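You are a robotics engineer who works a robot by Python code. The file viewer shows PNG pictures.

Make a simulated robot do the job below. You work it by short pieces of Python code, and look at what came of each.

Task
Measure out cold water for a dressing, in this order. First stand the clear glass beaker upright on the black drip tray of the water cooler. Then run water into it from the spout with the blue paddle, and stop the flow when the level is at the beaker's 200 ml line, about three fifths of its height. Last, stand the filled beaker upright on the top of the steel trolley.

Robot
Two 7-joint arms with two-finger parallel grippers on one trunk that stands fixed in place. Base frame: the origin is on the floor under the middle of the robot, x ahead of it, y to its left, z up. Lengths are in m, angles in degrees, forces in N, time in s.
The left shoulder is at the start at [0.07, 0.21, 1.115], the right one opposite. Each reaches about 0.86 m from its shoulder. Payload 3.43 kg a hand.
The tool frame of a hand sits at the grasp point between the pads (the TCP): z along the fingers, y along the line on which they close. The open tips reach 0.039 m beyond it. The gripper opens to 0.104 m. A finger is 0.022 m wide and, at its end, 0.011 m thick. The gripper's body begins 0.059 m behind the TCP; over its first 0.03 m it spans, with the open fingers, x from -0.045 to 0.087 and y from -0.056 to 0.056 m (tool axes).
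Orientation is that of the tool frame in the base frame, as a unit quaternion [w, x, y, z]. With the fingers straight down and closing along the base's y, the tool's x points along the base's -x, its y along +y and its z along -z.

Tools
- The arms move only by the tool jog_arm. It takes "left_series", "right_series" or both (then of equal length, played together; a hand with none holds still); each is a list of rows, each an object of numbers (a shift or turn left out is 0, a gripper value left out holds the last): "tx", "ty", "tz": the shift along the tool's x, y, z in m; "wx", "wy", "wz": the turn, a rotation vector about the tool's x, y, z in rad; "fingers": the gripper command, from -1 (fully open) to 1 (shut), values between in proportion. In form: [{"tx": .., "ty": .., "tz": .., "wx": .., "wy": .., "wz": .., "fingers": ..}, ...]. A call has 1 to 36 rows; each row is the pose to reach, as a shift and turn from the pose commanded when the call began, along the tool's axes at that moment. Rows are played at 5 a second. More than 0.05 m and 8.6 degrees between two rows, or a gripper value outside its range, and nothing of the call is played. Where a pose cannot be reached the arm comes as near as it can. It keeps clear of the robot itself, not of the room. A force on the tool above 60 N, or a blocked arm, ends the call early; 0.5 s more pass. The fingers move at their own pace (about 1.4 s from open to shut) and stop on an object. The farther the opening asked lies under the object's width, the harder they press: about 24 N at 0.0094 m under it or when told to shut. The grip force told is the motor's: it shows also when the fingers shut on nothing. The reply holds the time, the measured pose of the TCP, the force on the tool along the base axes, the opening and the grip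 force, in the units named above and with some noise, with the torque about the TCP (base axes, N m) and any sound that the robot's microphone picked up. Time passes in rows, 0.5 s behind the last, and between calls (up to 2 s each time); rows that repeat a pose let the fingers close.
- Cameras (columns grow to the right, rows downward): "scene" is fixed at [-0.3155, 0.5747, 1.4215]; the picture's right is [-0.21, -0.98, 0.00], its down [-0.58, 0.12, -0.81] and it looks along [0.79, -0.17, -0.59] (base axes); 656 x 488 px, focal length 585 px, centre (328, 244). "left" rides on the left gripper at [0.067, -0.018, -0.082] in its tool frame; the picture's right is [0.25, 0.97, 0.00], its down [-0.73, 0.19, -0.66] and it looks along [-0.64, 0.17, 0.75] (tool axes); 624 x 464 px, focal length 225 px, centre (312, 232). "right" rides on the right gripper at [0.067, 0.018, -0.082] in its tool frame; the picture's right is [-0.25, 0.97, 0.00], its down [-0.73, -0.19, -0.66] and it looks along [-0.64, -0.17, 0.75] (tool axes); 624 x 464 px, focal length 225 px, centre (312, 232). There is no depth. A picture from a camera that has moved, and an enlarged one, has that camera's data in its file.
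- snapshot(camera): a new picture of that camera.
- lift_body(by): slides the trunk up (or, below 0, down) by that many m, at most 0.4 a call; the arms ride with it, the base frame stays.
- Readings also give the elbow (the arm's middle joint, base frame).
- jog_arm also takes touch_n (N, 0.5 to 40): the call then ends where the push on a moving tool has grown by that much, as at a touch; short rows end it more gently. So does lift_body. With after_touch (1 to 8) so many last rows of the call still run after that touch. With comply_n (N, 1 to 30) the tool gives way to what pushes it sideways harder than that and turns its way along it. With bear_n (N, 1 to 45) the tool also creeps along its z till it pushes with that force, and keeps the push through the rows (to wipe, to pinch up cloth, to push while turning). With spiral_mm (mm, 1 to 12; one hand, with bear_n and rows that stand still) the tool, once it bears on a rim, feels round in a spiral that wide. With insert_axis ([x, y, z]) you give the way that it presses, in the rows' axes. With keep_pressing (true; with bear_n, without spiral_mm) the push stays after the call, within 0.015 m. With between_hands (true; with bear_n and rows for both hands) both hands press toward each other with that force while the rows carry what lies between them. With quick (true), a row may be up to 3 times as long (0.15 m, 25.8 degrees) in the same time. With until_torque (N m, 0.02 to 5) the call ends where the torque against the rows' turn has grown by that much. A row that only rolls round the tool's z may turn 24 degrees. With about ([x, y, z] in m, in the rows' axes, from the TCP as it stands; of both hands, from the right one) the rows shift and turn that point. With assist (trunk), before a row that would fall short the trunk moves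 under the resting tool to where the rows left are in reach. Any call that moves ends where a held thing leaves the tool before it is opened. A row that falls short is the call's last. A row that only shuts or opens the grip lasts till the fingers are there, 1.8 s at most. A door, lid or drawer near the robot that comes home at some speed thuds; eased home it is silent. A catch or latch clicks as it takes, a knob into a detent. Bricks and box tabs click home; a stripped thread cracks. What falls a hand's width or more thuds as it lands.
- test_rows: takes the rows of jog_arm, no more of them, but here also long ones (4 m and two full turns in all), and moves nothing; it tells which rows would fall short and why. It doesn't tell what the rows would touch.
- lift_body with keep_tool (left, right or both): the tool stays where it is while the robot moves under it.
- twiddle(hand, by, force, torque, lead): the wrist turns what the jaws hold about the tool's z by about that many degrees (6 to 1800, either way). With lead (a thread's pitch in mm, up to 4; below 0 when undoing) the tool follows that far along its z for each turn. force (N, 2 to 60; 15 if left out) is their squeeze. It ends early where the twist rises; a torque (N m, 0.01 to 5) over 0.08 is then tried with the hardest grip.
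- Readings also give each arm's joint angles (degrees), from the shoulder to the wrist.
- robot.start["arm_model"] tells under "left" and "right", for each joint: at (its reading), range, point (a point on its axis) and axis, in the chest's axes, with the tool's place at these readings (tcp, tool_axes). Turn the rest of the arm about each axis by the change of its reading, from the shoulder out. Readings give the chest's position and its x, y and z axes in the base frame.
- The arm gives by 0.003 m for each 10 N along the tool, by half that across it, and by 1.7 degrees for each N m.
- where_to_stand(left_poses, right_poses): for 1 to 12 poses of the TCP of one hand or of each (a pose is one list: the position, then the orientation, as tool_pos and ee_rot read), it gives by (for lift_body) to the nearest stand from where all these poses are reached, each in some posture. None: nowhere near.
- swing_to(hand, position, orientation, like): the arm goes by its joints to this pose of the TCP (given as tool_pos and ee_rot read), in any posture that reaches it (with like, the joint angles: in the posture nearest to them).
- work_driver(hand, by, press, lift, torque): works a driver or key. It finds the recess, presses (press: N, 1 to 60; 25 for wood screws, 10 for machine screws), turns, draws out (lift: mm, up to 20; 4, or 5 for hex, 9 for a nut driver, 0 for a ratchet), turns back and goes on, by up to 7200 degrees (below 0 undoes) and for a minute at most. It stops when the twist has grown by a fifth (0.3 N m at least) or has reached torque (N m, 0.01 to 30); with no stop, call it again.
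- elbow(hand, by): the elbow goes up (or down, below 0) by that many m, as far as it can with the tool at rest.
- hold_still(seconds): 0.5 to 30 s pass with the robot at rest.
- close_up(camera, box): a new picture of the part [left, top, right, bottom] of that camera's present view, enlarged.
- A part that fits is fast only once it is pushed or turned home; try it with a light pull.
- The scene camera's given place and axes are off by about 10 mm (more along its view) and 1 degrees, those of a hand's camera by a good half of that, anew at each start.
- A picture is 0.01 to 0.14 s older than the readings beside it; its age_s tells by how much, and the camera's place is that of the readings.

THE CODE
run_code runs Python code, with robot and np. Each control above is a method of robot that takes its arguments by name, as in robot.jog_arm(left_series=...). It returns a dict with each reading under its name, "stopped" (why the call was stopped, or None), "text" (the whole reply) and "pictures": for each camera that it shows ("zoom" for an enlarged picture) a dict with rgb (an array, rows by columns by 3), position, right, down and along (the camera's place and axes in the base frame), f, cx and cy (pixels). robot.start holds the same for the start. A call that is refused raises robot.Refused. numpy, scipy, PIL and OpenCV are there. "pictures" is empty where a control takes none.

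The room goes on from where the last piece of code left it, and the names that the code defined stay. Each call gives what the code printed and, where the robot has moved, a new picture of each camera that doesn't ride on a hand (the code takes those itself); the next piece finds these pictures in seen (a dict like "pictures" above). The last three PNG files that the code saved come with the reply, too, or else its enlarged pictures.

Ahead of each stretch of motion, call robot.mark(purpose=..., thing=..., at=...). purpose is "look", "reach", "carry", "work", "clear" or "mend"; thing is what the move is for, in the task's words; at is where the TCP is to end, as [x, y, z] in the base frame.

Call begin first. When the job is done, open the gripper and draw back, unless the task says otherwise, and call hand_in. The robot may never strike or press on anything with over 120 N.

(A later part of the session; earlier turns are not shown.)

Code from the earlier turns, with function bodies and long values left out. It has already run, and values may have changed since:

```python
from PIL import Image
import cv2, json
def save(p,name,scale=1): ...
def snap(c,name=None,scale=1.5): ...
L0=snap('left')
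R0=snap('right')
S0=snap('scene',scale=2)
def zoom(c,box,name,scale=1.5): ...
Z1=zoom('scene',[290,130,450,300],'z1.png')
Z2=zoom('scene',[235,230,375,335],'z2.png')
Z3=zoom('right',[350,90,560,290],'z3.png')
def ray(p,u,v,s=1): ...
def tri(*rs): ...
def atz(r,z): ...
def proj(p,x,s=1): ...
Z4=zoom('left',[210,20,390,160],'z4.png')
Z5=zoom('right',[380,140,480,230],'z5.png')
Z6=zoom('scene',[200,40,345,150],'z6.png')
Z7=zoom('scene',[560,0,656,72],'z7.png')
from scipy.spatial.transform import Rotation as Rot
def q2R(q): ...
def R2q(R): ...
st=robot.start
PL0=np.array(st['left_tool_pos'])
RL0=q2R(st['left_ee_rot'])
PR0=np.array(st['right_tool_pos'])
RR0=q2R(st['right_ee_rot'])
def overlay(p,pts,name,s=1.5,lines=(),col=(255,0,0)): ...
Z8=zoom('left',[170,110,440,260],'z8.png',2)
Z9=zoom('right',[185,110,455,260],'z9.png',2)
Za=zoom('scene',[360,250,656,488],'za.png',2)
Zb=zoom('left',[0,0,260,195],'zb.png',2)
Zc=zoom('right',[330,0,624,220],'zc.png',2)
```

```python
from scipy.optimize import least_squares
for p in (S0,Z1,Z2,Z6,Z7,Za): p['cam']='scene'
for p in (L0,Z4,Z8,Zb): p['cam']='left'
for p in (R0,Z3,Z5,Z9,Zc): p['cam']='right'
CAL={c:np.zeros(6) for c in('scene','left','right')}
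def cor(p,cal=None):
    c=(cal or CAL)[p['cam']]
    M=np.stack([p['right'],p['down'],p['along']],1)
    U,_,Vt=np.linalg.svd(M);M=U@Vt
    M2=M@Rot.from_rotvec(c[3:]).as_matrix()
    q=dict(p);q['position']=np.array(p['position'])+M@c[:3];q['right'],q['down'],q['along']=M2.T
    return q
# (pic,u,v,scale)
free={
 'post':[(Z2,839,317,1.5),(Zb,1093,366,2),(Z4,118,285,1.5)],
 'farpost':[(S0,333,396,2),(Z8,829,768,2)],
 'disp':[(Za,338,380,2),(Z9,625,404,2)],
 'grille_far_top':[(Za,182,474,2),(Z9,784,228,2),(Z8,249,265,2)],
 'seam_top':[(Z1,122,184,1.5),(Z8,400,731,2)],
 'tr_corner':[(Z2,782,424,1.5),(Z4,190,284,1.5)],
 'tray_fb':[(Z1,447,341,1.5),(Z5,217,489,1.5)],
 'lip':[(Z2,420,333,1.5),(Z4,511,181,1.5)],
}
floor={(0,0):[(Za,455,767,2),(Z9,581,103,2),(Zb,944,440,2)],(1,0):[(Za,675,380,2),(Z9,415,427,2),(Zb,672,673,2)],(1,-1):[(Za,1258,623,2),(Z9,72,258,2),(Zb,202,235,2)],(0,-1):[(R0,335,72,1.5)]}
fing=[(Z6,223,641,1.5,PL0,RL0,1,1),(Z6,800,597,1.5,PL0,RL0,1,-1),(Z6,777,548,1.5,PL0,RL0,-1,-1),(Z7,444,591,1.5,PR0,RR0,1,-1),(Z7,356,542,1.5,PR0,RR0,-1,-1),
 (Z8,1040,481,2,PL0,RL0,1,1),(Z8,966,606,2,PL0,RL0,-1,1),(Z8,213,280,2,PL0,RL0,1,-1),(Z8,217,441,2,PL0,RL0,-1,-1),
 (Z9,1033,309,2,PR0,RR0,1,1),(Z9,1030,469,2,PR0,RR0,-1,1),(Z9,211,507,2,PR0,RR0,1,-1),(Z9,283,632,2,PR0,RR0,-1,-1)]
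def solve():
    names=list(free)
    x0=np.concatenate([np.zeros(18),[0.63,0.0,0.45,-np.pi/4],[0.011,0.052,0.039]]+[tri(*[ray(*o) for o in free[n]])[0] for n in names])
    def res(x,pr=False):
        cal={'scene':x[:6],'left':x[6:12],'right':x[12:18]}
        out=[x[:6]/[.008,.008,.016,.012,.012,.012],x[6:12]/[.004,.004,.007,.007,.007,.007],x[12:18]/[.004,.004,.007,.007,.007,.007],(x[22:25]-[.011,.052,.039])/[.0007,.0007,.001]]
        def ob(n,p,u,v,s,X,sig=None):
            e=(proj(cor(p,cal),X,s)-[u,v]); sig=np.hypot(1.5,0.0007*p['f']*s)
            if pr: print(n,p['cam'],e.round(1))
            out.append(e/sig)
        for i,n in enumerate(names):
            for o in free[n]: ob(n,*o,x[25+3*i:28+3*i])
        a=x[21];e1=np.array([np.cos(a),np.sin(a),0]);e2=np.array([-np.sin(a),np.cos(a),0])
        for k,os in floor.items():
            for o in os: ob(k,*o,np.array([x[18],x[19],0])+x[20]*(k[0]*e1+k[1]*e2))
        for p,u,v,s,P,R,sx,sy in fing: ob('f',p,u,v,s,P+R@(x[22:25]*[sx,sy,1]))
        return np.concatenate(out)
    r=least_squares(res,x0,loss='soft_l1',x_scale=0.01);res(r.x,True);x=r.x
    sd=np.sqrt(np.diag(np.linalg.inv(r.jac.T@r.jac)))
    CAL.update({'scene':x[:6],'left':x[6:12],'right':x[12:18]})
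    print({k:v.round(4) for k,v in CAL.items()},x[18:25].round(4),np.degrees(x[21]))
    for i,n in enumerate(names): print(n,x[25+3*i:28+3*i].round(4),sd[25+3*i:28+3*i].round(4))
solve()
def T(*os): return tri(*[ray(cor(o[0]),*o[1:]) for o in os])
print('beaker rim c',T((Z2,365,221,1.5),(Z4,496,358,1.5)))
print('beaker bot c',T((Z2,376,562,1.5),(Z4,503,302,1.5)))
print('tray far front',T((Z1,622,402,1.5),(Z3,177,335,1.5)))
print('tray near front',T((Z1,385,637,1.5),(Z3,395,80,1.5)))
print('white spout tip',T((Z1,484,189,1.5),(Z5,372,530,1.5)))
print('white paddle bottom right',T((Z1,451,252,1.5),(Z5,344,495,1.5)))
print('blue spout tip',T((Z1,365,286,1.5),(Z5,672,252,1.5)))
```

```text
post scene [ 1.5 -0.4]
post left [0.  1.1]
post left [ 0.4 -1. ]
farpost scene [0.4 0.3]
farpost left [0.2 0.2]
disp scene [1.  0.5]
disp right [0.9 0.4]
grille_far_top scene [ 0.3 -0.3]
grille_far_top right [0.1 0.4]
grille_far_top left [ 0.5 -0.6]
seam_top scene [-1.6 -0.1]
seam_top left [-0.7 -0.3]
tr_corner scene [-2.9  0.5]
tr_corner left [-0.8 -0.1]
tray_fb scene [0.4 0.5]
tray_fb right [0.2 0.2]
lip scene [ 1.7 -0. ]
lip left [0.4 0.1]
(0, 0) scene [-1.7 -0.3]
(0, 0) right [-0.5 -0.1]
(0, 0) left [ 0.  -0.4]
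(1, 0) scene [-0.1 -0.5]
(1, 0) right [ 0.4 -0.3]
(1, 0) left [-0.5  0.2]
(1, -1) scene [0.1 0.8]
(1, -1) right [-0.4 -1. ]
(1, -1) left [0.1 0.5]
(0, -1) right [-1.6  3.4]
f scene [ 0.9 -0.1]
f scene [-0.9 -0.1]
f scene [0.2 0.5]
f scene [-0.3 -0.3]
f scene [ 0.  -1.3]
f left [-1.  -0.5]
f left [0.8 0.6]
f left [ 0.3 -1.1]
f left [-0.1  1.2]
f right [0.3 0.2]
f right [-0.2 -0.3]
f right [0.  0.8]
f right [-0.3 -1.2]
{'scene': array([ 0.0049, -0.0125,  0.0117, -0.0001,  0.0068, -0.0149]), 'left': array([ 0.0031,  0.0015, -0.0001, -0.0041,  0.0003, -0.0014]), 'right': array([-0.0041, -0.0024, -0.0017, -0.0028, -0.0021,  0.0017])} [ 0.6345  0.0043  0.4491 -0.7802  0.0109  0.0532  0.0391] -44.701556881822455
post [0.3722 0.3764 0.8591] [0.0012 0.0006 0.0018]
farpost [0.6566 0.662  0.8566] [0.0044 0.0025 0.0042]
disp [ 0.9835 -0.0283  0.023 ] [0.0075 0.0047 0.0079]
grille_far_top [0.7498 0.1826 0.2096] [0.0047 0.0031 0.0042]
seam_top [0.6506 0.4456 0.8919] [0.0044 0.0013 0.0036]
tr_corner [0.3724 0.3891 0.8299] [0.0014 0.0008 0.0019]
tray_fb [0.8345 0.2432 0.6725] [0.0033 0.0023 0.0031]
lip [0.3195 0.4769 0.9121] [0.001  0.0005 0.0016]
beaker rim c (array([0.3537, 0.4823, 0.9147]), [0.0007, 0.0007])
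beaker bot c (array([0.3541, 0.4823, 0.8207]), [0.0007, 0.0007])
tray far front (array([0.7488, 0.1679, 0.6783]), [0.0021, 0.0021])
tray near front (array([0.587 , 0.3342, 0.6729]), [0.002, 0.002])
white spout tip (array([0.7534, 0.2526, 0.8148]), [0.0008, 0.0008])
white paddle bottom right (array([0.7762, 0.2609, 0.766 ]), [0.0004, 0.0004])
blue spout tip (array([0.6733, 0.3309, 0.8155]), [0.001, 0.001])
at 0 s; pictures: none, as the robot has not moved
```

```python
a=np.radians(-44.7); ER=np.array([np.cos(a),np.sin(a),0]); EN=np.array([-np.sin(a),np.cos(a),0]); EZ=np.array([0,0,1.])
CM=np.stack([ER,EN,EZ],1)
toC=lambda x:(np.array(x)@CM).round(4)
fromC=lambda c:np.array(c)@CM.T
for n,x in [('post',[0.3722,0.3764,0.8591]),('farpost',[0.6566,0.662,0.8566]),('trcorner',[0.3724,0.3891,0.8299]),('beaker',[0.3539,0.4823,0.82]),('tray ff',[0.7488,0.1679,0.6783]),('tray nf',[0.587,0.3342,0.6729]),('tray fb',[0.8345,0.2432,0.6725]),('wspout',[0.7534,0.2526,0.8148]),('wpad',[0.7762,0.2609,0.766]),('bspout',[0.6733,0.3309,0.8155]),('seam',[0.6506,0.4456,0.8919]),('grille',[0.7498,0.1826,0.2096]),('Lsh',[0.07,0.21,1.115]),('Rsh',[0.07,-0.21,1.115])]: print(n,toC(x))
def circ(c,r,n=60):
    t=np.linspace(0,2*np.pi,n); return np.array(c)+r*np.stack([np.cos(t),np.sin(t),0*t],1)
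B=np.array([0.3539,0.4823,0.819])
overlay(cor(Z2),[],'o1.png',1.5,[circ(B,0.035),circ(B+[0,0,0.095],0.035)])
overlay(cor(Z4),[],'o2.png',1.5,[circ(B,0.035),circ(B+[0,0,0.095],0.035)])
Zd=zoom('scene',[325,140,415,215],'zd.png',2);Zd['cam']='scene'
```

```text
post [-2.000e-04  5.293e-01  8.591e-01]
farpost [0.0011 0.9324 0.8566]
trcorner [-0.009   0.5385  0.8299]
beaker [-0.0877  0.5917  0.82  ]
tray ff [0.4141 0.646  0.6783]
tray nf [0.1822 0.6504 0.6729]
tray fb [0.4221 0.7598 0.6725]
wspout [0.3578 0.7095 0.8148]
wpad [0.3682 0.7314 0.766 ]
bspout [0.2458 0.7088 0.8155]
seam [0.149  0.7744 0.8919]
grille [0.4045 0.6572 0.2096]
Lsh [-0.098   0.1985  1.115 ]
Rsh [ 0.1975 -0.1     1.115 ]
zd.png (488, 656, 3) {'f': 3808.9, 'cx': 54.7, 'cy': 676.7}
at 0 s; pictures: o1.png, o2.png, zd.png
```

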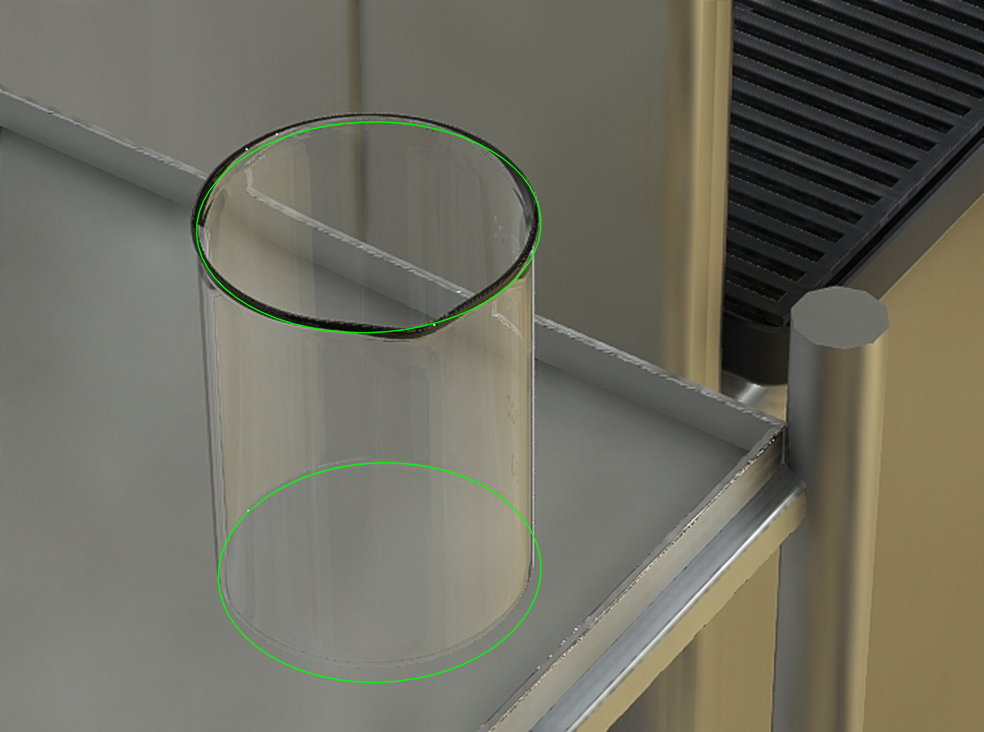

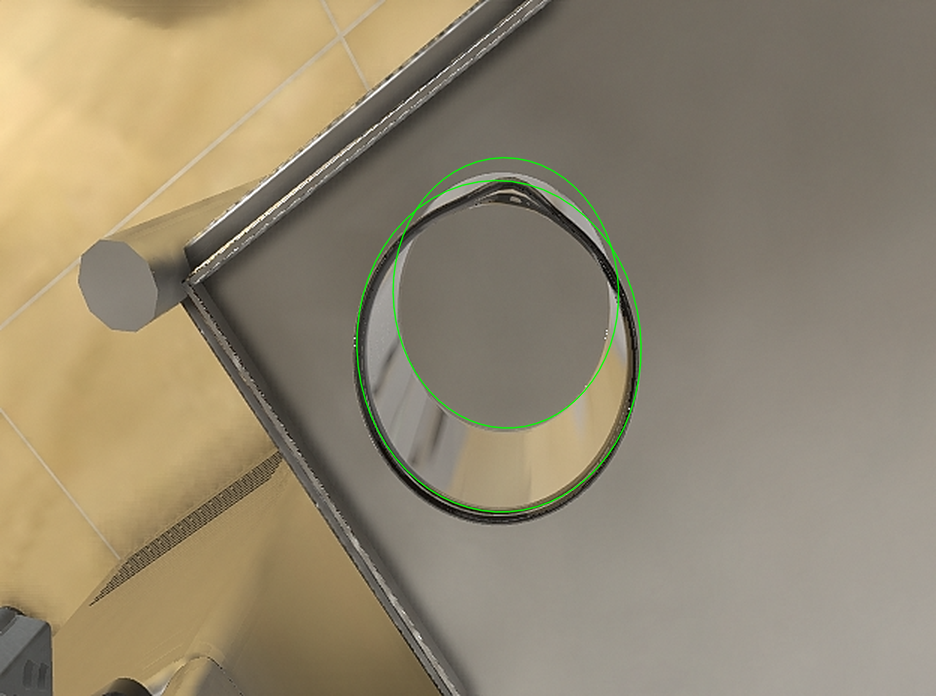

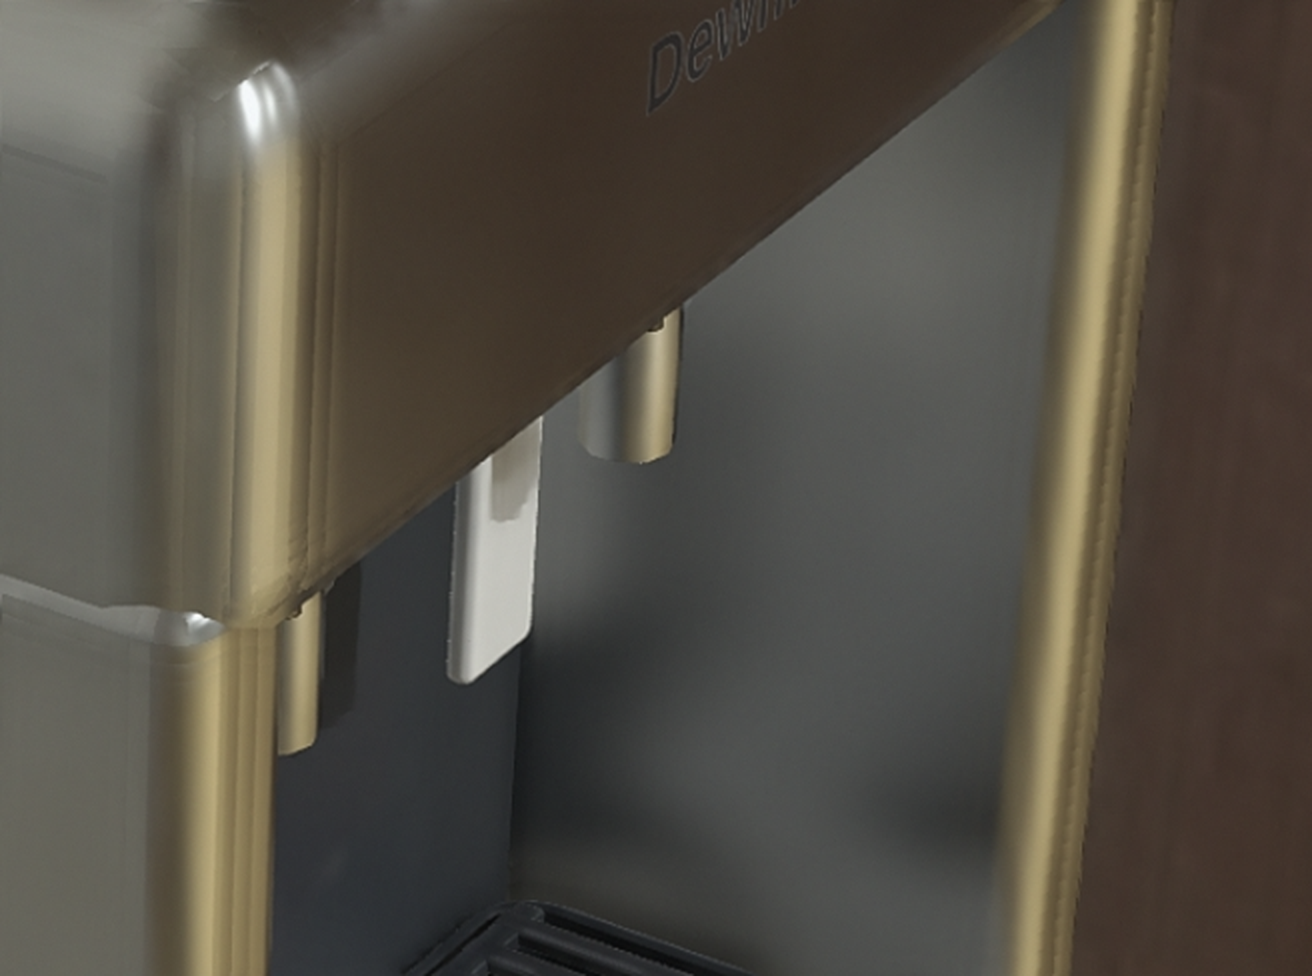

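```python
AM=robot.start['arm_model']
CH0=np.array(st['chest position']);CHA=np.array(st['chest axes']).T
def fk(h,q,ch=None):
    m=AM[h];R=np.eye(3);t=np.zeros(3);pts=[]
    ch=CH0 if ch is None else ch
    for i in range(7):
        p=np.array(m['point'][i]);ax=np.array(m['axis'][i]);ax=ax/np.linalg.norm(ax)
        pts.append(R@p+t)
        Ri=Rot.from_rotvec(ax*np.radians(q[i]-m['at'][i])).as_matrix()
        t=t+R@(p-Ri@p);R=R@Ri
    P=R@np.array(m['tcp'])+t;Rt=R@np.array(m['tool_axes']).T
    return ch+CHA@P,CHA@Rt,[ch+CHA@p for p in pts]
print(fk('left',AM['left']['at'])[:2])
def ori(yaw,pitch,roll=0):
    # yaw: heading to the left of the cooler's inward normal; pitch: fingers down; camera on top
    y=np.radians(yaw);p=np.radians(pitch)
    h=np.cos(y)*EN-np.sin(y)*ER
    z=np.cos(p)*h-np.sin(p)*EZ; x=np.sin(p)*h+np.cos(p)*EZ
    return np.stack([x,np.cross(z,x),z],1)@Rot.from_rotvec([0,0,np.radians(roll)]).as_matrix()
def ik(h,P,R,q0,ch=None,w=1e-5):
    lo,hi=np.array(AM[h]['range']).T
    q0=np.clip(q0,lo+.01,hi-.01)
    def f(q):
        p,r,_=fk(h,q,ch); return np.concatenate([p-P,0.3*Rot.from_matrix(r@R.T).as_rotvec(),w*(q-q0)])
    s=least_squares(f,q0,bounds=(lo,hi),max_nfev=60);return s.x,np.linalg.norm(s.fun[:6])
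rng=np.random.default_rng(0)
def allik(h,P,R,ch=None,n=14):
    lo,hi=np.array(AM[h]['range']).T;out=[]
    for i in range(n):
        q,e=ik(h,P,R,rng.uniform(lo,hi),ch)
        if e<0.002: out.append((q,toC(fk(h,q,ch)[2][3]),np.minimum(q-lo,hi-q).min()))
    for o in sorted(out,key=lambda o:o[1][2]): print(o[0].round(),o[1].round(2),round(o[2]))
B=np.array([0.3555,0.4825,0.818])
print('pick');allik('left',B+[0,0,0.055],ori(0,15))
print('tray');allik('left',fromC([0.246,0.69,0.728]),ori(0,15))
print('press');allik('left',fromC([0.28,0.70,0.795]),ori(25,5))
print(robot.where_to_stand(left_poses=[list(B+[0,0,0.055])+R2q(ori(0,15)),list(fromC([0.246,0.69,0.728]))+R2q(ori(0,15)),list(fromC([0.28,0.70,0.795]))+R2q(ori(25,5))])['text'])
```

```text
(array([0.36412151, 0.48859637, 1.15363536]), array([[-1.00001392e+00,  1.07300000e-05,  1.90000000e-03],
       [-1.10400000e-05,  1.00000851e+00,  1.40000000e-03],
       [-1.90000000e-03,  1.40000000e-03, -1.00002243e+00]]))
pick
[  17.  -22.   82.  142.  -47.  -52. -172.] [0.05 0.2  0.79] 0
[  17.  -22.   82.  142.  -47.  -52. -172.] [0.05 0.2  0.79] 0
[  28.  -22.   96.  143.  -64.  -51. -168.] [0.09 0.23 0.81] 1
[  37.  -19.  110.  144.  -80.  -49. -165.] [0.11 0.27 0.83] 0
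[ -19.   63.    6.  143.  -78. -103.  -24.] [-0.34  0.41  0.95] 1
[ -11.   79.  -18.  143.  -58. -106.  -20.] [-0.33  0.45  1.03] 1
[  33.   85.  -70.  142.  -49. -107.  -18.] [-0.31  0.48  1.07] 2
[  37.   85.  -74.  142.  -49. -107.  -18.] [-0.31  0.48  1.07] 2
[  76.   84. -117.  142.  -44. -108.  -17.] [-0.3   0.49  1.09] 2
tray
[ 26. -11.   2.  65.  50.  -8. 172.] [0.08 0.28 0.81] 0
[ 29. -23.  29.  70.  31.   3. 153.] [0.12 0.24 0.84] 0
[  38.   15.  -66.   57.   72.  -55. -145.] [0.01 0.4  0.85] 12
[  77.    3. -147.   57.  -72.  -51.   39.] [0.14 0.44 1.01] 0
press
[ 60. -23.  99.  31. -29.  59.  93.] [0.19 0.32 0.94] 0
[ 63.   8. -94.  38.  -6. -99. -57.] [0.11 0.44 0.95] 16
[ 60. -23.  70.  31.  28.  59. 142.] [0.19 0.33 0.95] 0
[ 60. -22.  69.  29.  32.  59. 145.] [0.19 0.33 0.95] 1
[ 64.   6. -91.  34. -24. -98. -42.] [0.12 0.43 0.96] 17
[ 66.   2. -91.  25. -37. -93. -30.] [0.14 0.42 0.97] 22
[ 67.  -2. -95.  15. -43. -87. -24.] [0.16 0.39 0.97] 13
[ 67.  -2. -95.  15. -43. -87. -24.] [0.16 0.39 0.97] 13
by: -0.4
at 0 s; pictures: scene
```

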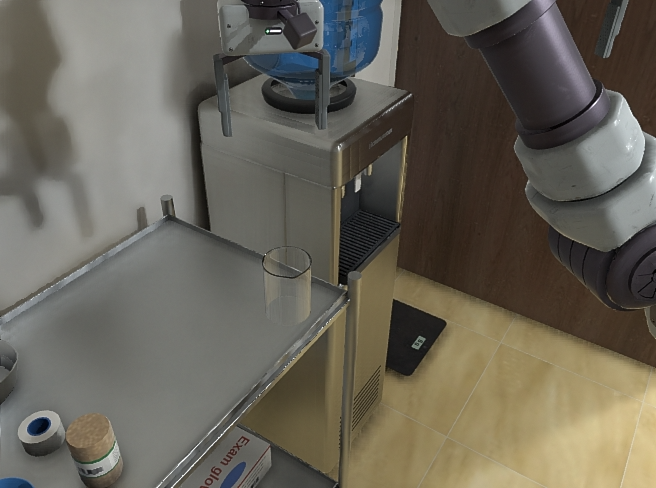

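```python
Ze=zoom('scene',[255,242,325,330],'ze.png',2);Ze['cam']='scene'
Zf=zoom('left',[266,50,346,130],'zf.png',2);Zf['cam']='left'
Zg=zoom('scene',[180,0,380,150],'zg.png',2);Zg['cam']='scene'
```

```text
ze.png (488, 656, 3) {'f': 3246.2, 'cx': 538.7, 'cy': 11.1}
zf.png (464, 624, 3) {'f': 1302.7, 'cx': 346.8, 'cy': 1055.6}
zg.png (488, 656, 3) {'f': 1904.5, 'cx': 484.2, 'cy': 793.8}
at 0 s; pictures: ze.png, zf.png, zg.png
```

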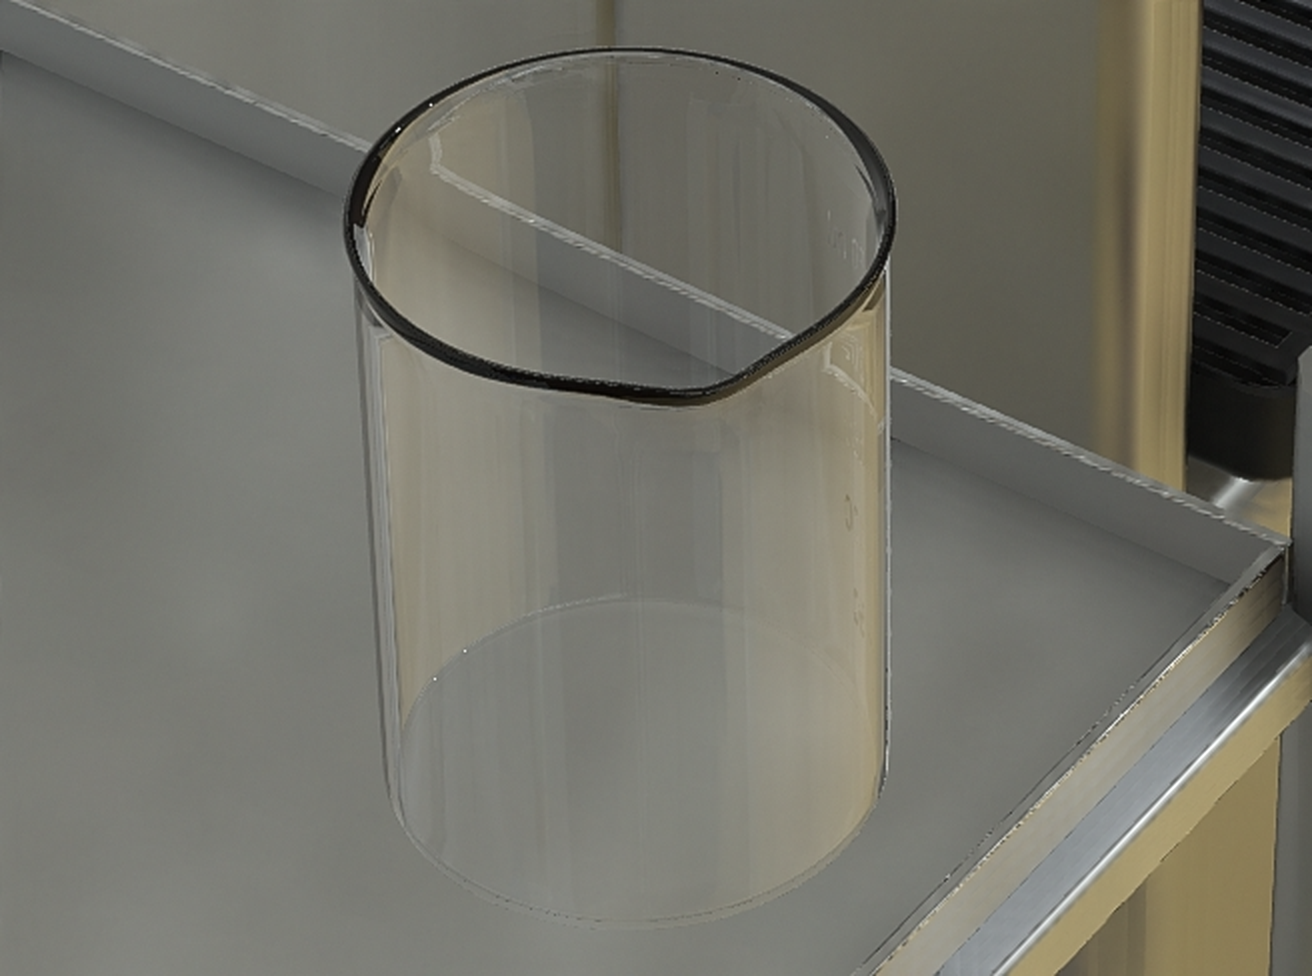

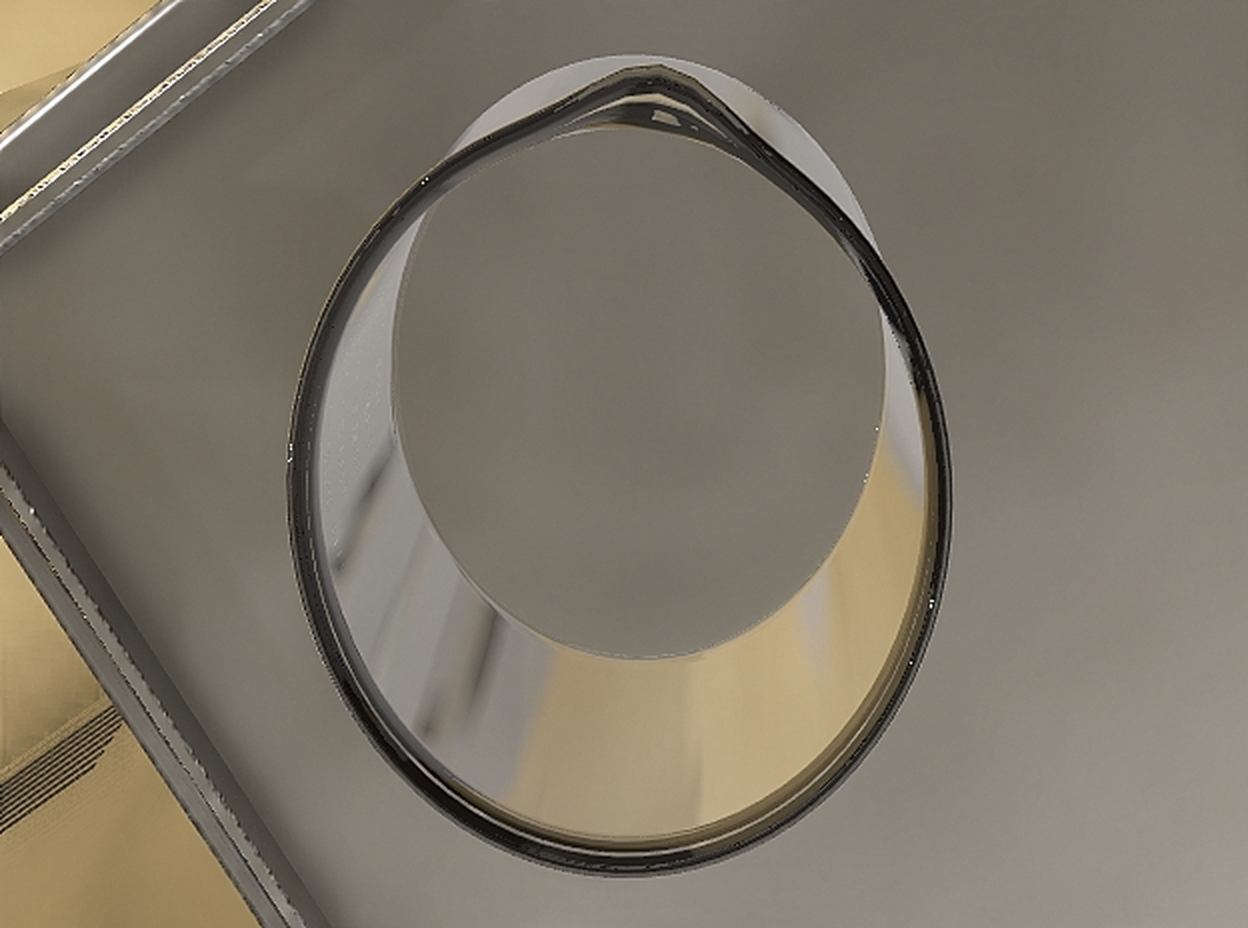

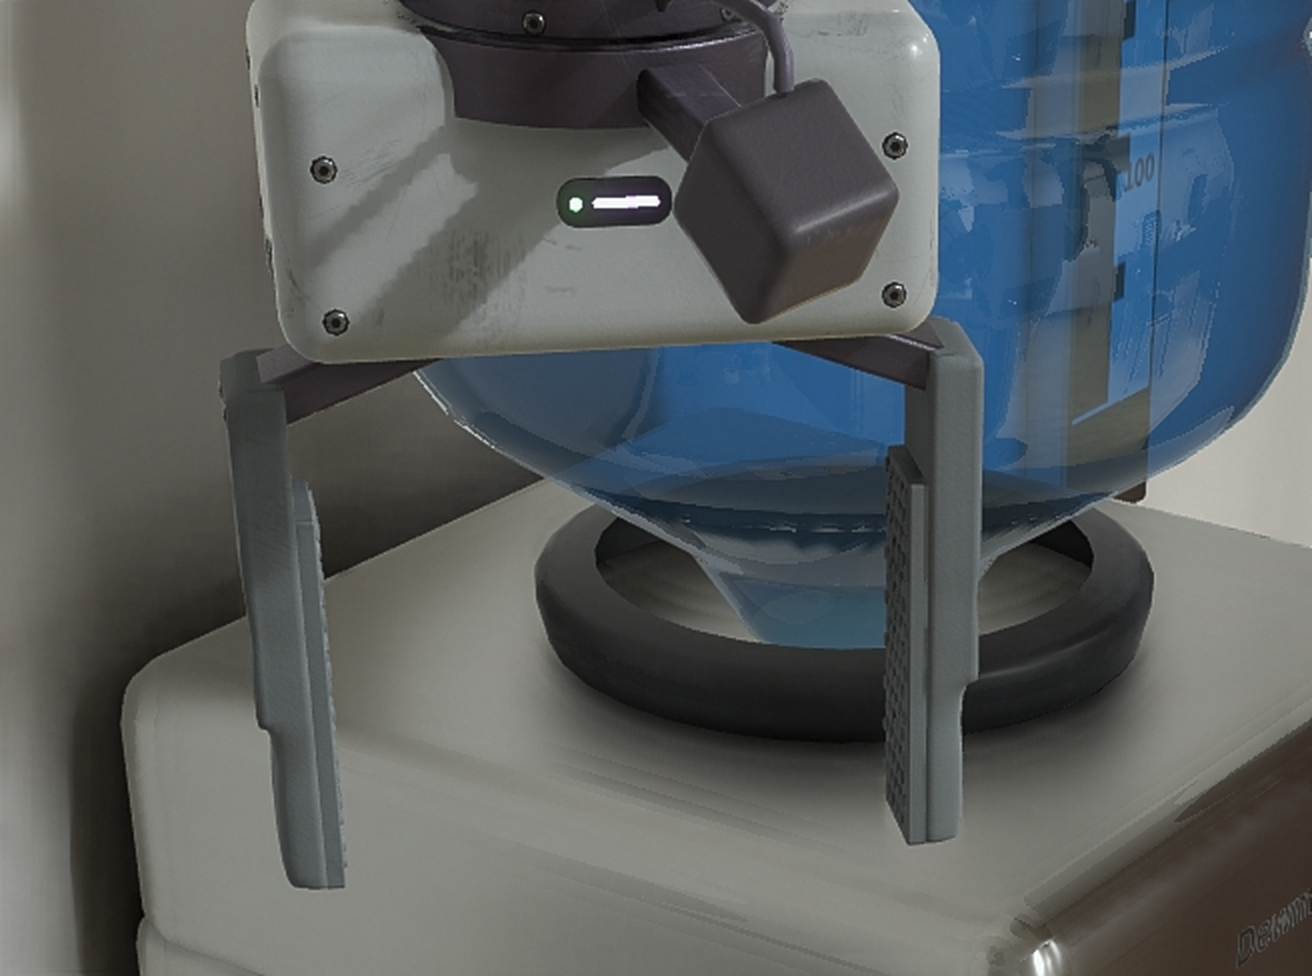

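```python
import time
def rodr(ax,t):
    K=np.array([[0,-ax[2],ax[1]],[ax[2],0,-ax[0]],[-ax[1],ax[0],0]]);return np.eye(3)+np.sin(t)*K+(1-np.cos(t))*K@K
PRE={h:(np.array(AM[h]['point']),np.array([np.array(a)/np.linalg.norm(a) for a in AM[h]['axis']]),np.array(AM[h]['at']),np.array(AM[h]['tcp']),np.array(AM[h]['tool_axes']).T) for h in AM}
def fkj(h,q,ch):
    Ps,As,at,tcp,TA=PRE[h];R=CHA.copy();t=ch.copy();pts=[];axs=[]
    for i in range(7):
        pts.append(R@Ps[i]+t);axs.append(R@As[i]);Ri=rodr(As[i],np.radians(q[i]-at[i]));t=t+R@(Ps[i]-Ri@Ps[i]);R=R@Ri
    P=R@tcp+t;pts=np.array(pts);axs=np.array(axs)
    J=np.vstack([np.cross(axs,P-pts).T,0.3*axs.T])
    return P,R@TA,pts,J
def ikm(h,P,R,q,ch,it=60,k=1):
    lo,hi=np.array(AM[h]['range']).T;q=np.array(q,float)
    for i in range(it):
        p,r,pts,J=fkj(h,q,ch);e=np.concatenate([P-p,0.3*Rot.from_matrix(R@r.T).as_rotvec()])
        Jp=J.T@np.linalg.inv(J@J.T+1e-4*np.eye(6))
        g=(np.exp(-(q-lo)/15)-np.exp(-(hi-q)/15))*0.3*k*(i<it-6)
        d=Jp@e+(np.eye(7)-Jp@J)@g; d*=min(1,0.3/np.abs(d).max())
        q=np.clip(q+np.degrees(d),lo,hi)
    return q,np.linalg.norm(e),np.minimum(q-lo,hi-q).min(),pts
def best(h,P,R,dz,seeds):
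    o=[ikm(h,P,R,s,CH0+[0,0,dz]) for s in seeds];o=[x for x in o if x[1]<0.002]
    if not o: return 'none'
    x=max(o,key=lambda x:x[2]);return f"m={x[2]:.0f} {x[0].round().astype(int)} el={toC(x[3][3]).round(2)}"
seedsL=[[33,85,-70,130,-49,-100,-18],[64,6,-91,60,-24,-90,-42],[60,30,-100,80,-50,-60,0]]
t0=time.time()
for dz in (0,-0.1,-0.2,-0.3):
  for pitch in (15,25):
    print('dz',dz,'pitch',pitch)
    for yaw in (-30,0,20,40): print('   pick',yaw,best('left',B+[0,0,0.055],ori(yaw,pitch),dz,seedsL))
    for yaw in (-10,0): 
        print('   tray',yaw,best('left',fromC([0.246,0.69,0.728]),ori(yaw,pitch),dz,seedsL))
    print('   pre ',0,best('left',fromC([0.246,0.56,0.74]),ori(0,pitch),dz,seedsL))
  print('   press',best('left',fromC([0.28,0.69,0.80]),ori(25,10),dz,seedsL))
print(time.time()-t0)
```

```text
dz 0 pitch 15
   pick -30 none
   pick 0 m=2 [  41   85  -79  142  -48 -107  -18] el=[-0.31  0.48  1.07]
   pick 20 none
   pick 40 none
   tray -10 m=25 [  71   30 -122   78  -11  -81  -37] el=[0.01 0.52 1.  ]
   tray 0 m=29 [  65   26 -105   69  -32  -86  -26] el=[0.02 0.5  0.97]
   pre  0 m=4 [  58   26 -101   91  -14 -111  -44] el=[0.01 0.48 0.93]
dz 0 pitch 25
   pick -30 none
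   pick 0 m=0 [ 31  92 -67 144 -28 -93 -37] el=[-0.33  0.46  1.11]
   pick 20 m=2 [ -11   41   14  141  -43 -113  -75] el=[-0.28  0.35  0.85]
   pick 40 none
   tray -10 m=40 [  68   34 -107   81  -24  -75  -38] el=[-0.02  0.52  0.99]
   tray 0 m=33 [ 62  30 -92  73 -36 -82 -34] el=[-0.    0.51  0.96]
   pre  0 m=8 [  52   29  -87   96  -13 -107  -54] el=[-0.02  0.48  0.92]
   press m=14 [  64    9  -82   41  -34 -101  -36] el=[0.11 0.44 0.96]
dz -0.1 pitch 15
   pick -30 none
   pick 0 none
   pick 20 none
   pick 40 none
   tray -10 m=28 [  75   38 -104   92  -34  -87  -34] el=[-0.03  0.54  0.93]
   tray 0 m=19 [ 66  36 -90  88 -22 -96 -51] el=[-0.03  0.52  0.89]
   pre  0 none
dz -0.1 pitch 25
   pick -30 none
   pick 0 none
   pick 20 none
   pick 40 none
   tray -10 m=32 [ 63  41 -78  93 -39 -83 -48] el=[-0.06  0.53  0.89]
   tray 0 m=22 [ 57  37 -70  90 -19 -93 -68] el=[-0.05  0.51  0.86]
   pre  0 none
   press m=1 [  69   19  -82   65   -8 -114  -68] el=[0.07 0.49 0.89]
dz -0.2 pitch 15
   pick -30 none
   pick 0 none
   pick 20 none
   pick 40 none
   tray -10 m=23 [ 68  45 -78 103 -24 -92 -65] el=[-0.08  0.54  0.82]
   tray 0 m=13 [  66   40  -75   98  -17 -102  -71] el=[-0.05  0.53  0.8 ]
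   pre  0 none
dz -0.2 pitch 25
   pick -30 none
   pick 0 none
   pick 20 none
   pick 40 none
   tray -10 m=23 [ 52  40 -52 104  -9 -92 -98] el=[-0.08  0.52  0.75]
   tray 0 m=14 [  57   37  -58   98   -7 -101  -93] el=[-0.05  0.52  0.76]
   pre  0 none
   press none
dz -0.3 pitch 15
   pick -30 none
   pick 0 none
   pick 20 none
   pick 40 none
   tray -10 m=18 [ 63  43 -56 108 -11 -97 -97] el=[-0.07  0.54  0.7 ]
   tray 0 m=9 [  68   39  -63  103   -9 -106  -93] el=[-0.04  0.54  0.72]
   pre  0 none
dz -0.3 pitch 25
   pick -30 m=4 [ 59 126 -25 140 -54  -7 -38] el=[-0.42  0.3   0.94]
   pick 0 none
   pick 20 none
   pick 40 none
   tray -10 m=14 [  55   35  -40  106    0 -101 -121] el=[-0.05  0.52  0.66]
   tray 0 m=7 [  62   35  -49  101   -1 -108 -110] el=[-0.03  0.52  0.69]
   pre  0 none
   press none
2.468240976333618
at 0 s; pictures: none, as the robot has not moved
```

```python
for dz in (0.05,0.1,0.15):
  for pitch in (15,25):
    print('dz',dz,'pitch',pitch)
    for yaw in (-15,0,20): print('   pick',yaw,best('left',B+[0,0,0.055],ori(yaw,pitch),dz,seedsL))
    for yaw in (-10,): 
        print('   tray',yaw,best('left',fromC([0.246,0.69,0.728]),ori(yaw,pitch),dz,seedsL))
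    print('   pre ',-10,best('left',fromC([0.22,0.56,0.74]),ori(-10,pitch),dz,seedsL))
  print('   press',best('left',fromC([0.28,0.69,0.80]),ori(20,10),dz,seedsL))
lo,hi=np.array(AM['right']['range']).T
seedsR=[rng.uniform(lo,hi)*0.8 for i in range(10)]+[[70,20,0,60,0,0,0],[70,20,-90,60,0,0,0],[70,20,-60,60,0,0,90],[70,20,-60,60,0,0,-90]]
for dz in (-0.1,-0.2,-0.3):
  for pitch in (15,):
    print('RIGHT dz',dz,'pitch',pitch)
    for yaw in (0,20,35): print('   pick',yaw,best('right',B+[0,0,0.055],ori(yaw,pitch),dz,seedsR))
    for yaw in (0,15): 
        print('   tray',yaw,best('right',fromC([0.246,0.69,0.728]),ori(yaw,pitch),dz,seedsR))
    print('   pre ',0,best('right',fromC([0.246,0.56,0.74]),ori(0,pitch),dz,seedsR))
  print('   press',best('right',fromC([0.28,0.69,0.80]),ori(25,10),dz,seedsR))
```

```text
dz 0.05 pitch 15
   pick -15 none
   pick 0 m=4 [  34   78  -78  134  -59 -111   -5] el=[-0.29  0.49  1.08]
   pick 20 none
   tray -10 m=24 [  64   26 -123   67    5  -77  -47] el=[0.01 0.5  1.  ]
   pre  -10 m=12 [  60   27 -113   91  -29 -103  -21] el=[0.   0.49 0.99]
dz 0.05 pitch 25
   pick -15 none
   pick 0 m=6 [ 39  83 -78 138 -49 -97 -15] el=[-0.31  0.48  1.11]
   pick 20 m=3 [ -11   58   -8  134  -34 -112  -54] el=[-0.31  0.41  0.97]
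   tray -10 m=39 [  62   32 -108   72   -3  -72  -53] el=[-0.02  0.51  1.  ]
   pre  -10 m=18 [  57   32 -103   96  -25  -97  -34] el=[-0.03  0.5   0.99]
   press m=21 [ 61   9 -92  39 -22 -94 -41] el=[0.11 0.43 0.99]
dz 0.1 pitch 15
   pick -15 none
   pick 0 m=2 [  55   71 -110  125  -54 -113    6] el=[-0.25  0.51  1.12]
   pick 20 none
   tray -10 m=29 [  53   21 -118   51   20  -69  -60] el=[0.02 0.46 1.  ]
   pre  -10 m=17 [  57   21 -118   79  -32  -98  -12] el=[0.03 0.47 1.02]
dz 0.1 pitch 25
   pick -15 none
   pick 0 m=14 [  51   75  -98  130  -60 -100    3] el=[-0.27  0.5   1.14]
   pick 20 m=6 [  25   73  -71  127  -11 -109  -42] el=[-0.28  0.48  1.1 ]
   tray -10 m=39 [  55   27 -108   60    6  -66  -58] el=[-0.    0.48  1.02]
   pre  -10 m=24 [  57   26 -110   85  -34  -91  -18] el=[0.   0.48 1.03]
   press none
dz 0.15 pitch 15
   pick -15 none
   pick 0 m=2 [  55   63 -119  116  -53 -113   14] el=[-0.21  0.51  1.15]
   pick 20 m=0 [  40   63  -97  114  -20 -115  -21] el=[-0.23  0.5   1.12]
   tray -10 m=23 [  46   11 -118   25   14  -57  -51] el=[0.05 0.4  1.01]
   pre  -10 m=22 [  54   14 -125   64  -34  -91   -4] el=[0.06 0.43 1.04]
dz 0.15 pitch 25
   pick -15 m=2 [  71   57 -144  117  -82 -108   49] el=[-0.16  0.54  1.17]
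   pick 0 m=14 [  60   66 -118  120  -60 -101   16] el=[-0.22  0.52  1.17]
   pick 20 m=9 [  30   68  -80  119  -17 -106  -31] el=[-0.26  0.48  1.13]
   tray -10 m=39 [  49   19 -107   41   10  -57  -59] el=[0.02 0.44 1.03]
   pre  -10 m=28 [  56   20 -119   73  -30  -85  -13] el=[0.03 0.46 1.06]
   press none
RIGHT dz -0.1 pitch 15
   pick 0 none
   pick 20 none
   pick 35 none
   tray 0 m=1 [  63  -22  -92   34    6  -12 -109] el=[0.28 0.21 0.87]
   tray 15 none
   pre  0 m=27 [  58    4  -92   86   12  -38 -118] el=[0.41 0.12 0.83]
   press none
RIGHT dz -0.2 pitch 15
   pick 0 none
   pick 20 none
   pick 35 none
   tray 0 m=7 [  73  -16  -88   52   -4  -25 -102] el=[0.34 0.21 0.82]
   tray 15 m=9 [  76  -14  -90   46   -8   -2 -102] el=[0.35 0.21 0.83]
   pre  0 m=28 [  71    5  -89   96   -3  -47 -102] el=[0.44 0.14 0.8 ]
   press m=10 [ 84 -13 -94  37  -5  19 -95] el=[0.36 0.21 0.88]
RIGHT dz -0.3 pitch 15
   pick 0 none
   pick 20 none
   pick 35 none
   tray 0 m=9 [ 86 -14 -86  58 -16 -27 -89] el=[0.35 0.22 0.79]
   tray 15 m=11 [ 89 -12 -91  52 -14  -4 -90] el=[0.37 0.21 0.81]
   pre  0 m=27 [ 88   4 -86  99 -25 -47 -75] el=[0.45 0.15 0.8 ]
   press m=11 [ 95 -12 -96  41  -7  19 -84] el=[0.37 0.21 0.84]
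at 0 s; pictures: none, as the robot has not moved
```

```python
for dz in (0,0.04,0.07):
  for pitch in (25,30):
    print('dz',dz,'pitch',pitch)
    for yaw in (0,6,12):
        R=ori(yaw,pitch);G=B+[0,0,0.055]-0.005*R[:,2]
        print('   pick',yaw,best('left',G,R,dz,seedsL),'| up',best('left',G+[0,0,0.07],R,dz,seedsL))
    print('   mid',best('left',fromC([0.08,0.59,0.93]),ori(-8,pitch),dz,seedsL))
    print('   pre',best('left',fromC([0.23,0.58,0.75]),ori(-8,pitch),dz,seedsL))
  for yaw in (10,20): print('   press',yaw,best('left',fromC([0.275,0.69,0.795]),ori(yaw,4),dz,seedsL),'| back',best('left',fromC([0.28,0.62,0.795]),ori(yaw,4),dz,seedsL))
```

```text
dz 0 pitch 25
   pick 0 none | up none
   pick 6 none | up none
   pick 12 m=1 [  28   86  -67  143    0 -107  -59] el=[-0.32  0.47  1.07] | up none
   mid m=3 [  30   61  -43  141   -2 -107  -94] el=[-0.23  0.49  0.96]
   pre m=16 [ 56  36 -91 102 -21 -99 -49] el=[-0.05  0.51  0.94]
dz 0 pitch 30
   pick 0 none | up none
   pick 6 none | up none
   pick 12 m=0 [  10   87  -49  144   14 -104  -73] el=[-0.33  0.47  1.08] | up none
   mid m=3 [  24   56  -34  141    6 -109 -110] el=[-0.22  0.48  0.93]
   pre m=18 [ 50  37 -80 103 -20 -97 -58] el=[-0.07  0.5   0.92]
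   press 10 m=15 [  66   18  -97   60  -34 -100  -31] el=[0.07 0.48 0.97] | back m=2 [  63   19 -100   73  -12 -113  -48] el=[0.06 0.48 0.95]
   press 20 m=13 [  64   11  -90   45  -36 -102  -31] el=[0.1  0.45 0.96] | back none
dz 0.04 pitch 25
   pick 0 m=4 [ 34  85 -73 140 -44 -97 -21] el=[-0.32  0.48  1.11] | up none
   pick 6 m=4 [  28   84  -69  140  -24 -101  -37] el=[-0.32  0.47  1.1 ] | up none
   pick 12 m=6 [  26   82  -68  138  -11 -106  -47] el=[-0.31  0.48  1.09] | up none
   mid m=6 [  38   65  -60  138   -8 -104  -78] el=[-0.23  0.5   1.03]
   pre m=19 [ 57  33 -98  95 -23 -96 -40] el=[-0.03  0.5   0.98]
dz 0.04 pitch 30
   pick 0 m=3 [ 29  89 -68 141 -30 -89 -34] el=[-0.33  0.47  1.13] | up none
   pick 6 m=4 [ 26  88 -69 140  -8 -95 -51] el=[-0.33  0.47  1.12] | up none
   pick 12 m=5 [  14   83  -56  139    2 -102  -60] el=[-0.32  0.47  1.09] | up none
   mid m=6 [  24   60  -40  138    0 -103  -96] el=[-0.23  0.48  0.98]
   pre m=22 [ 52  35 -88  97 -22 -93 -48] el=[-0.05  0.5   0.97]
   press 10 m=21 [  64   14 -102   50  -32  -94  -27] el=[0.09 0.46 0.99] | back m=6 [  60   16 -101   65  -16 -109  -41] el=[0.07 0.46 0.98]
   press 20 m=19 [ 61   8 -97  36 -18 -96 -42] el=[0.11 0.43 0.98] | back m=4 [  58   10  -95   53  -14 -111  -45] el=[0.09 0.43 0.97]
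dz 0.07 pitch 25
   pick 0 m=8 [ 43  81 -85 136 -53 -99  -9] el=[-0.3   0.49  1.12] | up none
   pick 6 m=9 [  32   80  -75  135  -34 -101  -26] el=[-0.3   0.48  1.11] | up none
   pick 12 m=10 [  -7   70  -24  134  -37 -105  -39] el=[-0.32  0.44  1.05] | up m=1 [  28   86  -67  143    0 -107  -59] el=[-0.32  0.47  1.14]
   mid m=9 [  38   64  -63  135  -18 -102  -66] el=[-0.23  0.5   1.05]
   pre m=22 [  57   30 -103   90  -24  -93  -34] el=[-0.02  0.5   1.01]
dz 0.07 pitch 30
   pick 0 m=7 [ 34  84 -73 137 -47 -91 -18] el=[-0.31  0.48  1.13] | up none
   pick 6 m=8 [ 26  84 -70 136 -21 -95 -38] el=[-0.32  0.47  1.13] | up none
   pick 12 m=9 [  24   81  -69  135   -5 -100  -51] el=[-0.31  0.48  1.11] | up m=0 [  10   87  -49  144   14 -104  -73] el=[-0.33  0.47  1.15]
   mid m=9 [  34   64  -60  135    0 -100  -84] el=[-0.23  0.5   1.05]
   pre m=25 [ 54  32 -93  91 -32 -90 -34] el=[-0.03  0.49  1.  ]
   press 10 m=25 [  61   11 -107   42  -22  -90  -32] el=[0.09 0.44 1.  ] | back m=11 [  58   11  -99   54  -32 -104  -26] el=[0.09 0.43 0.99]
   press 20 m=19 [  56    1 -101   21    0  -87  -55] el=[0.13 0.39 0.98] | back m=10 [  57    4  -93   40  -29 -105  -30] el=[0.12 0.4  0.99]
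at 0 s; pictures: none, as the robot has not moved
```

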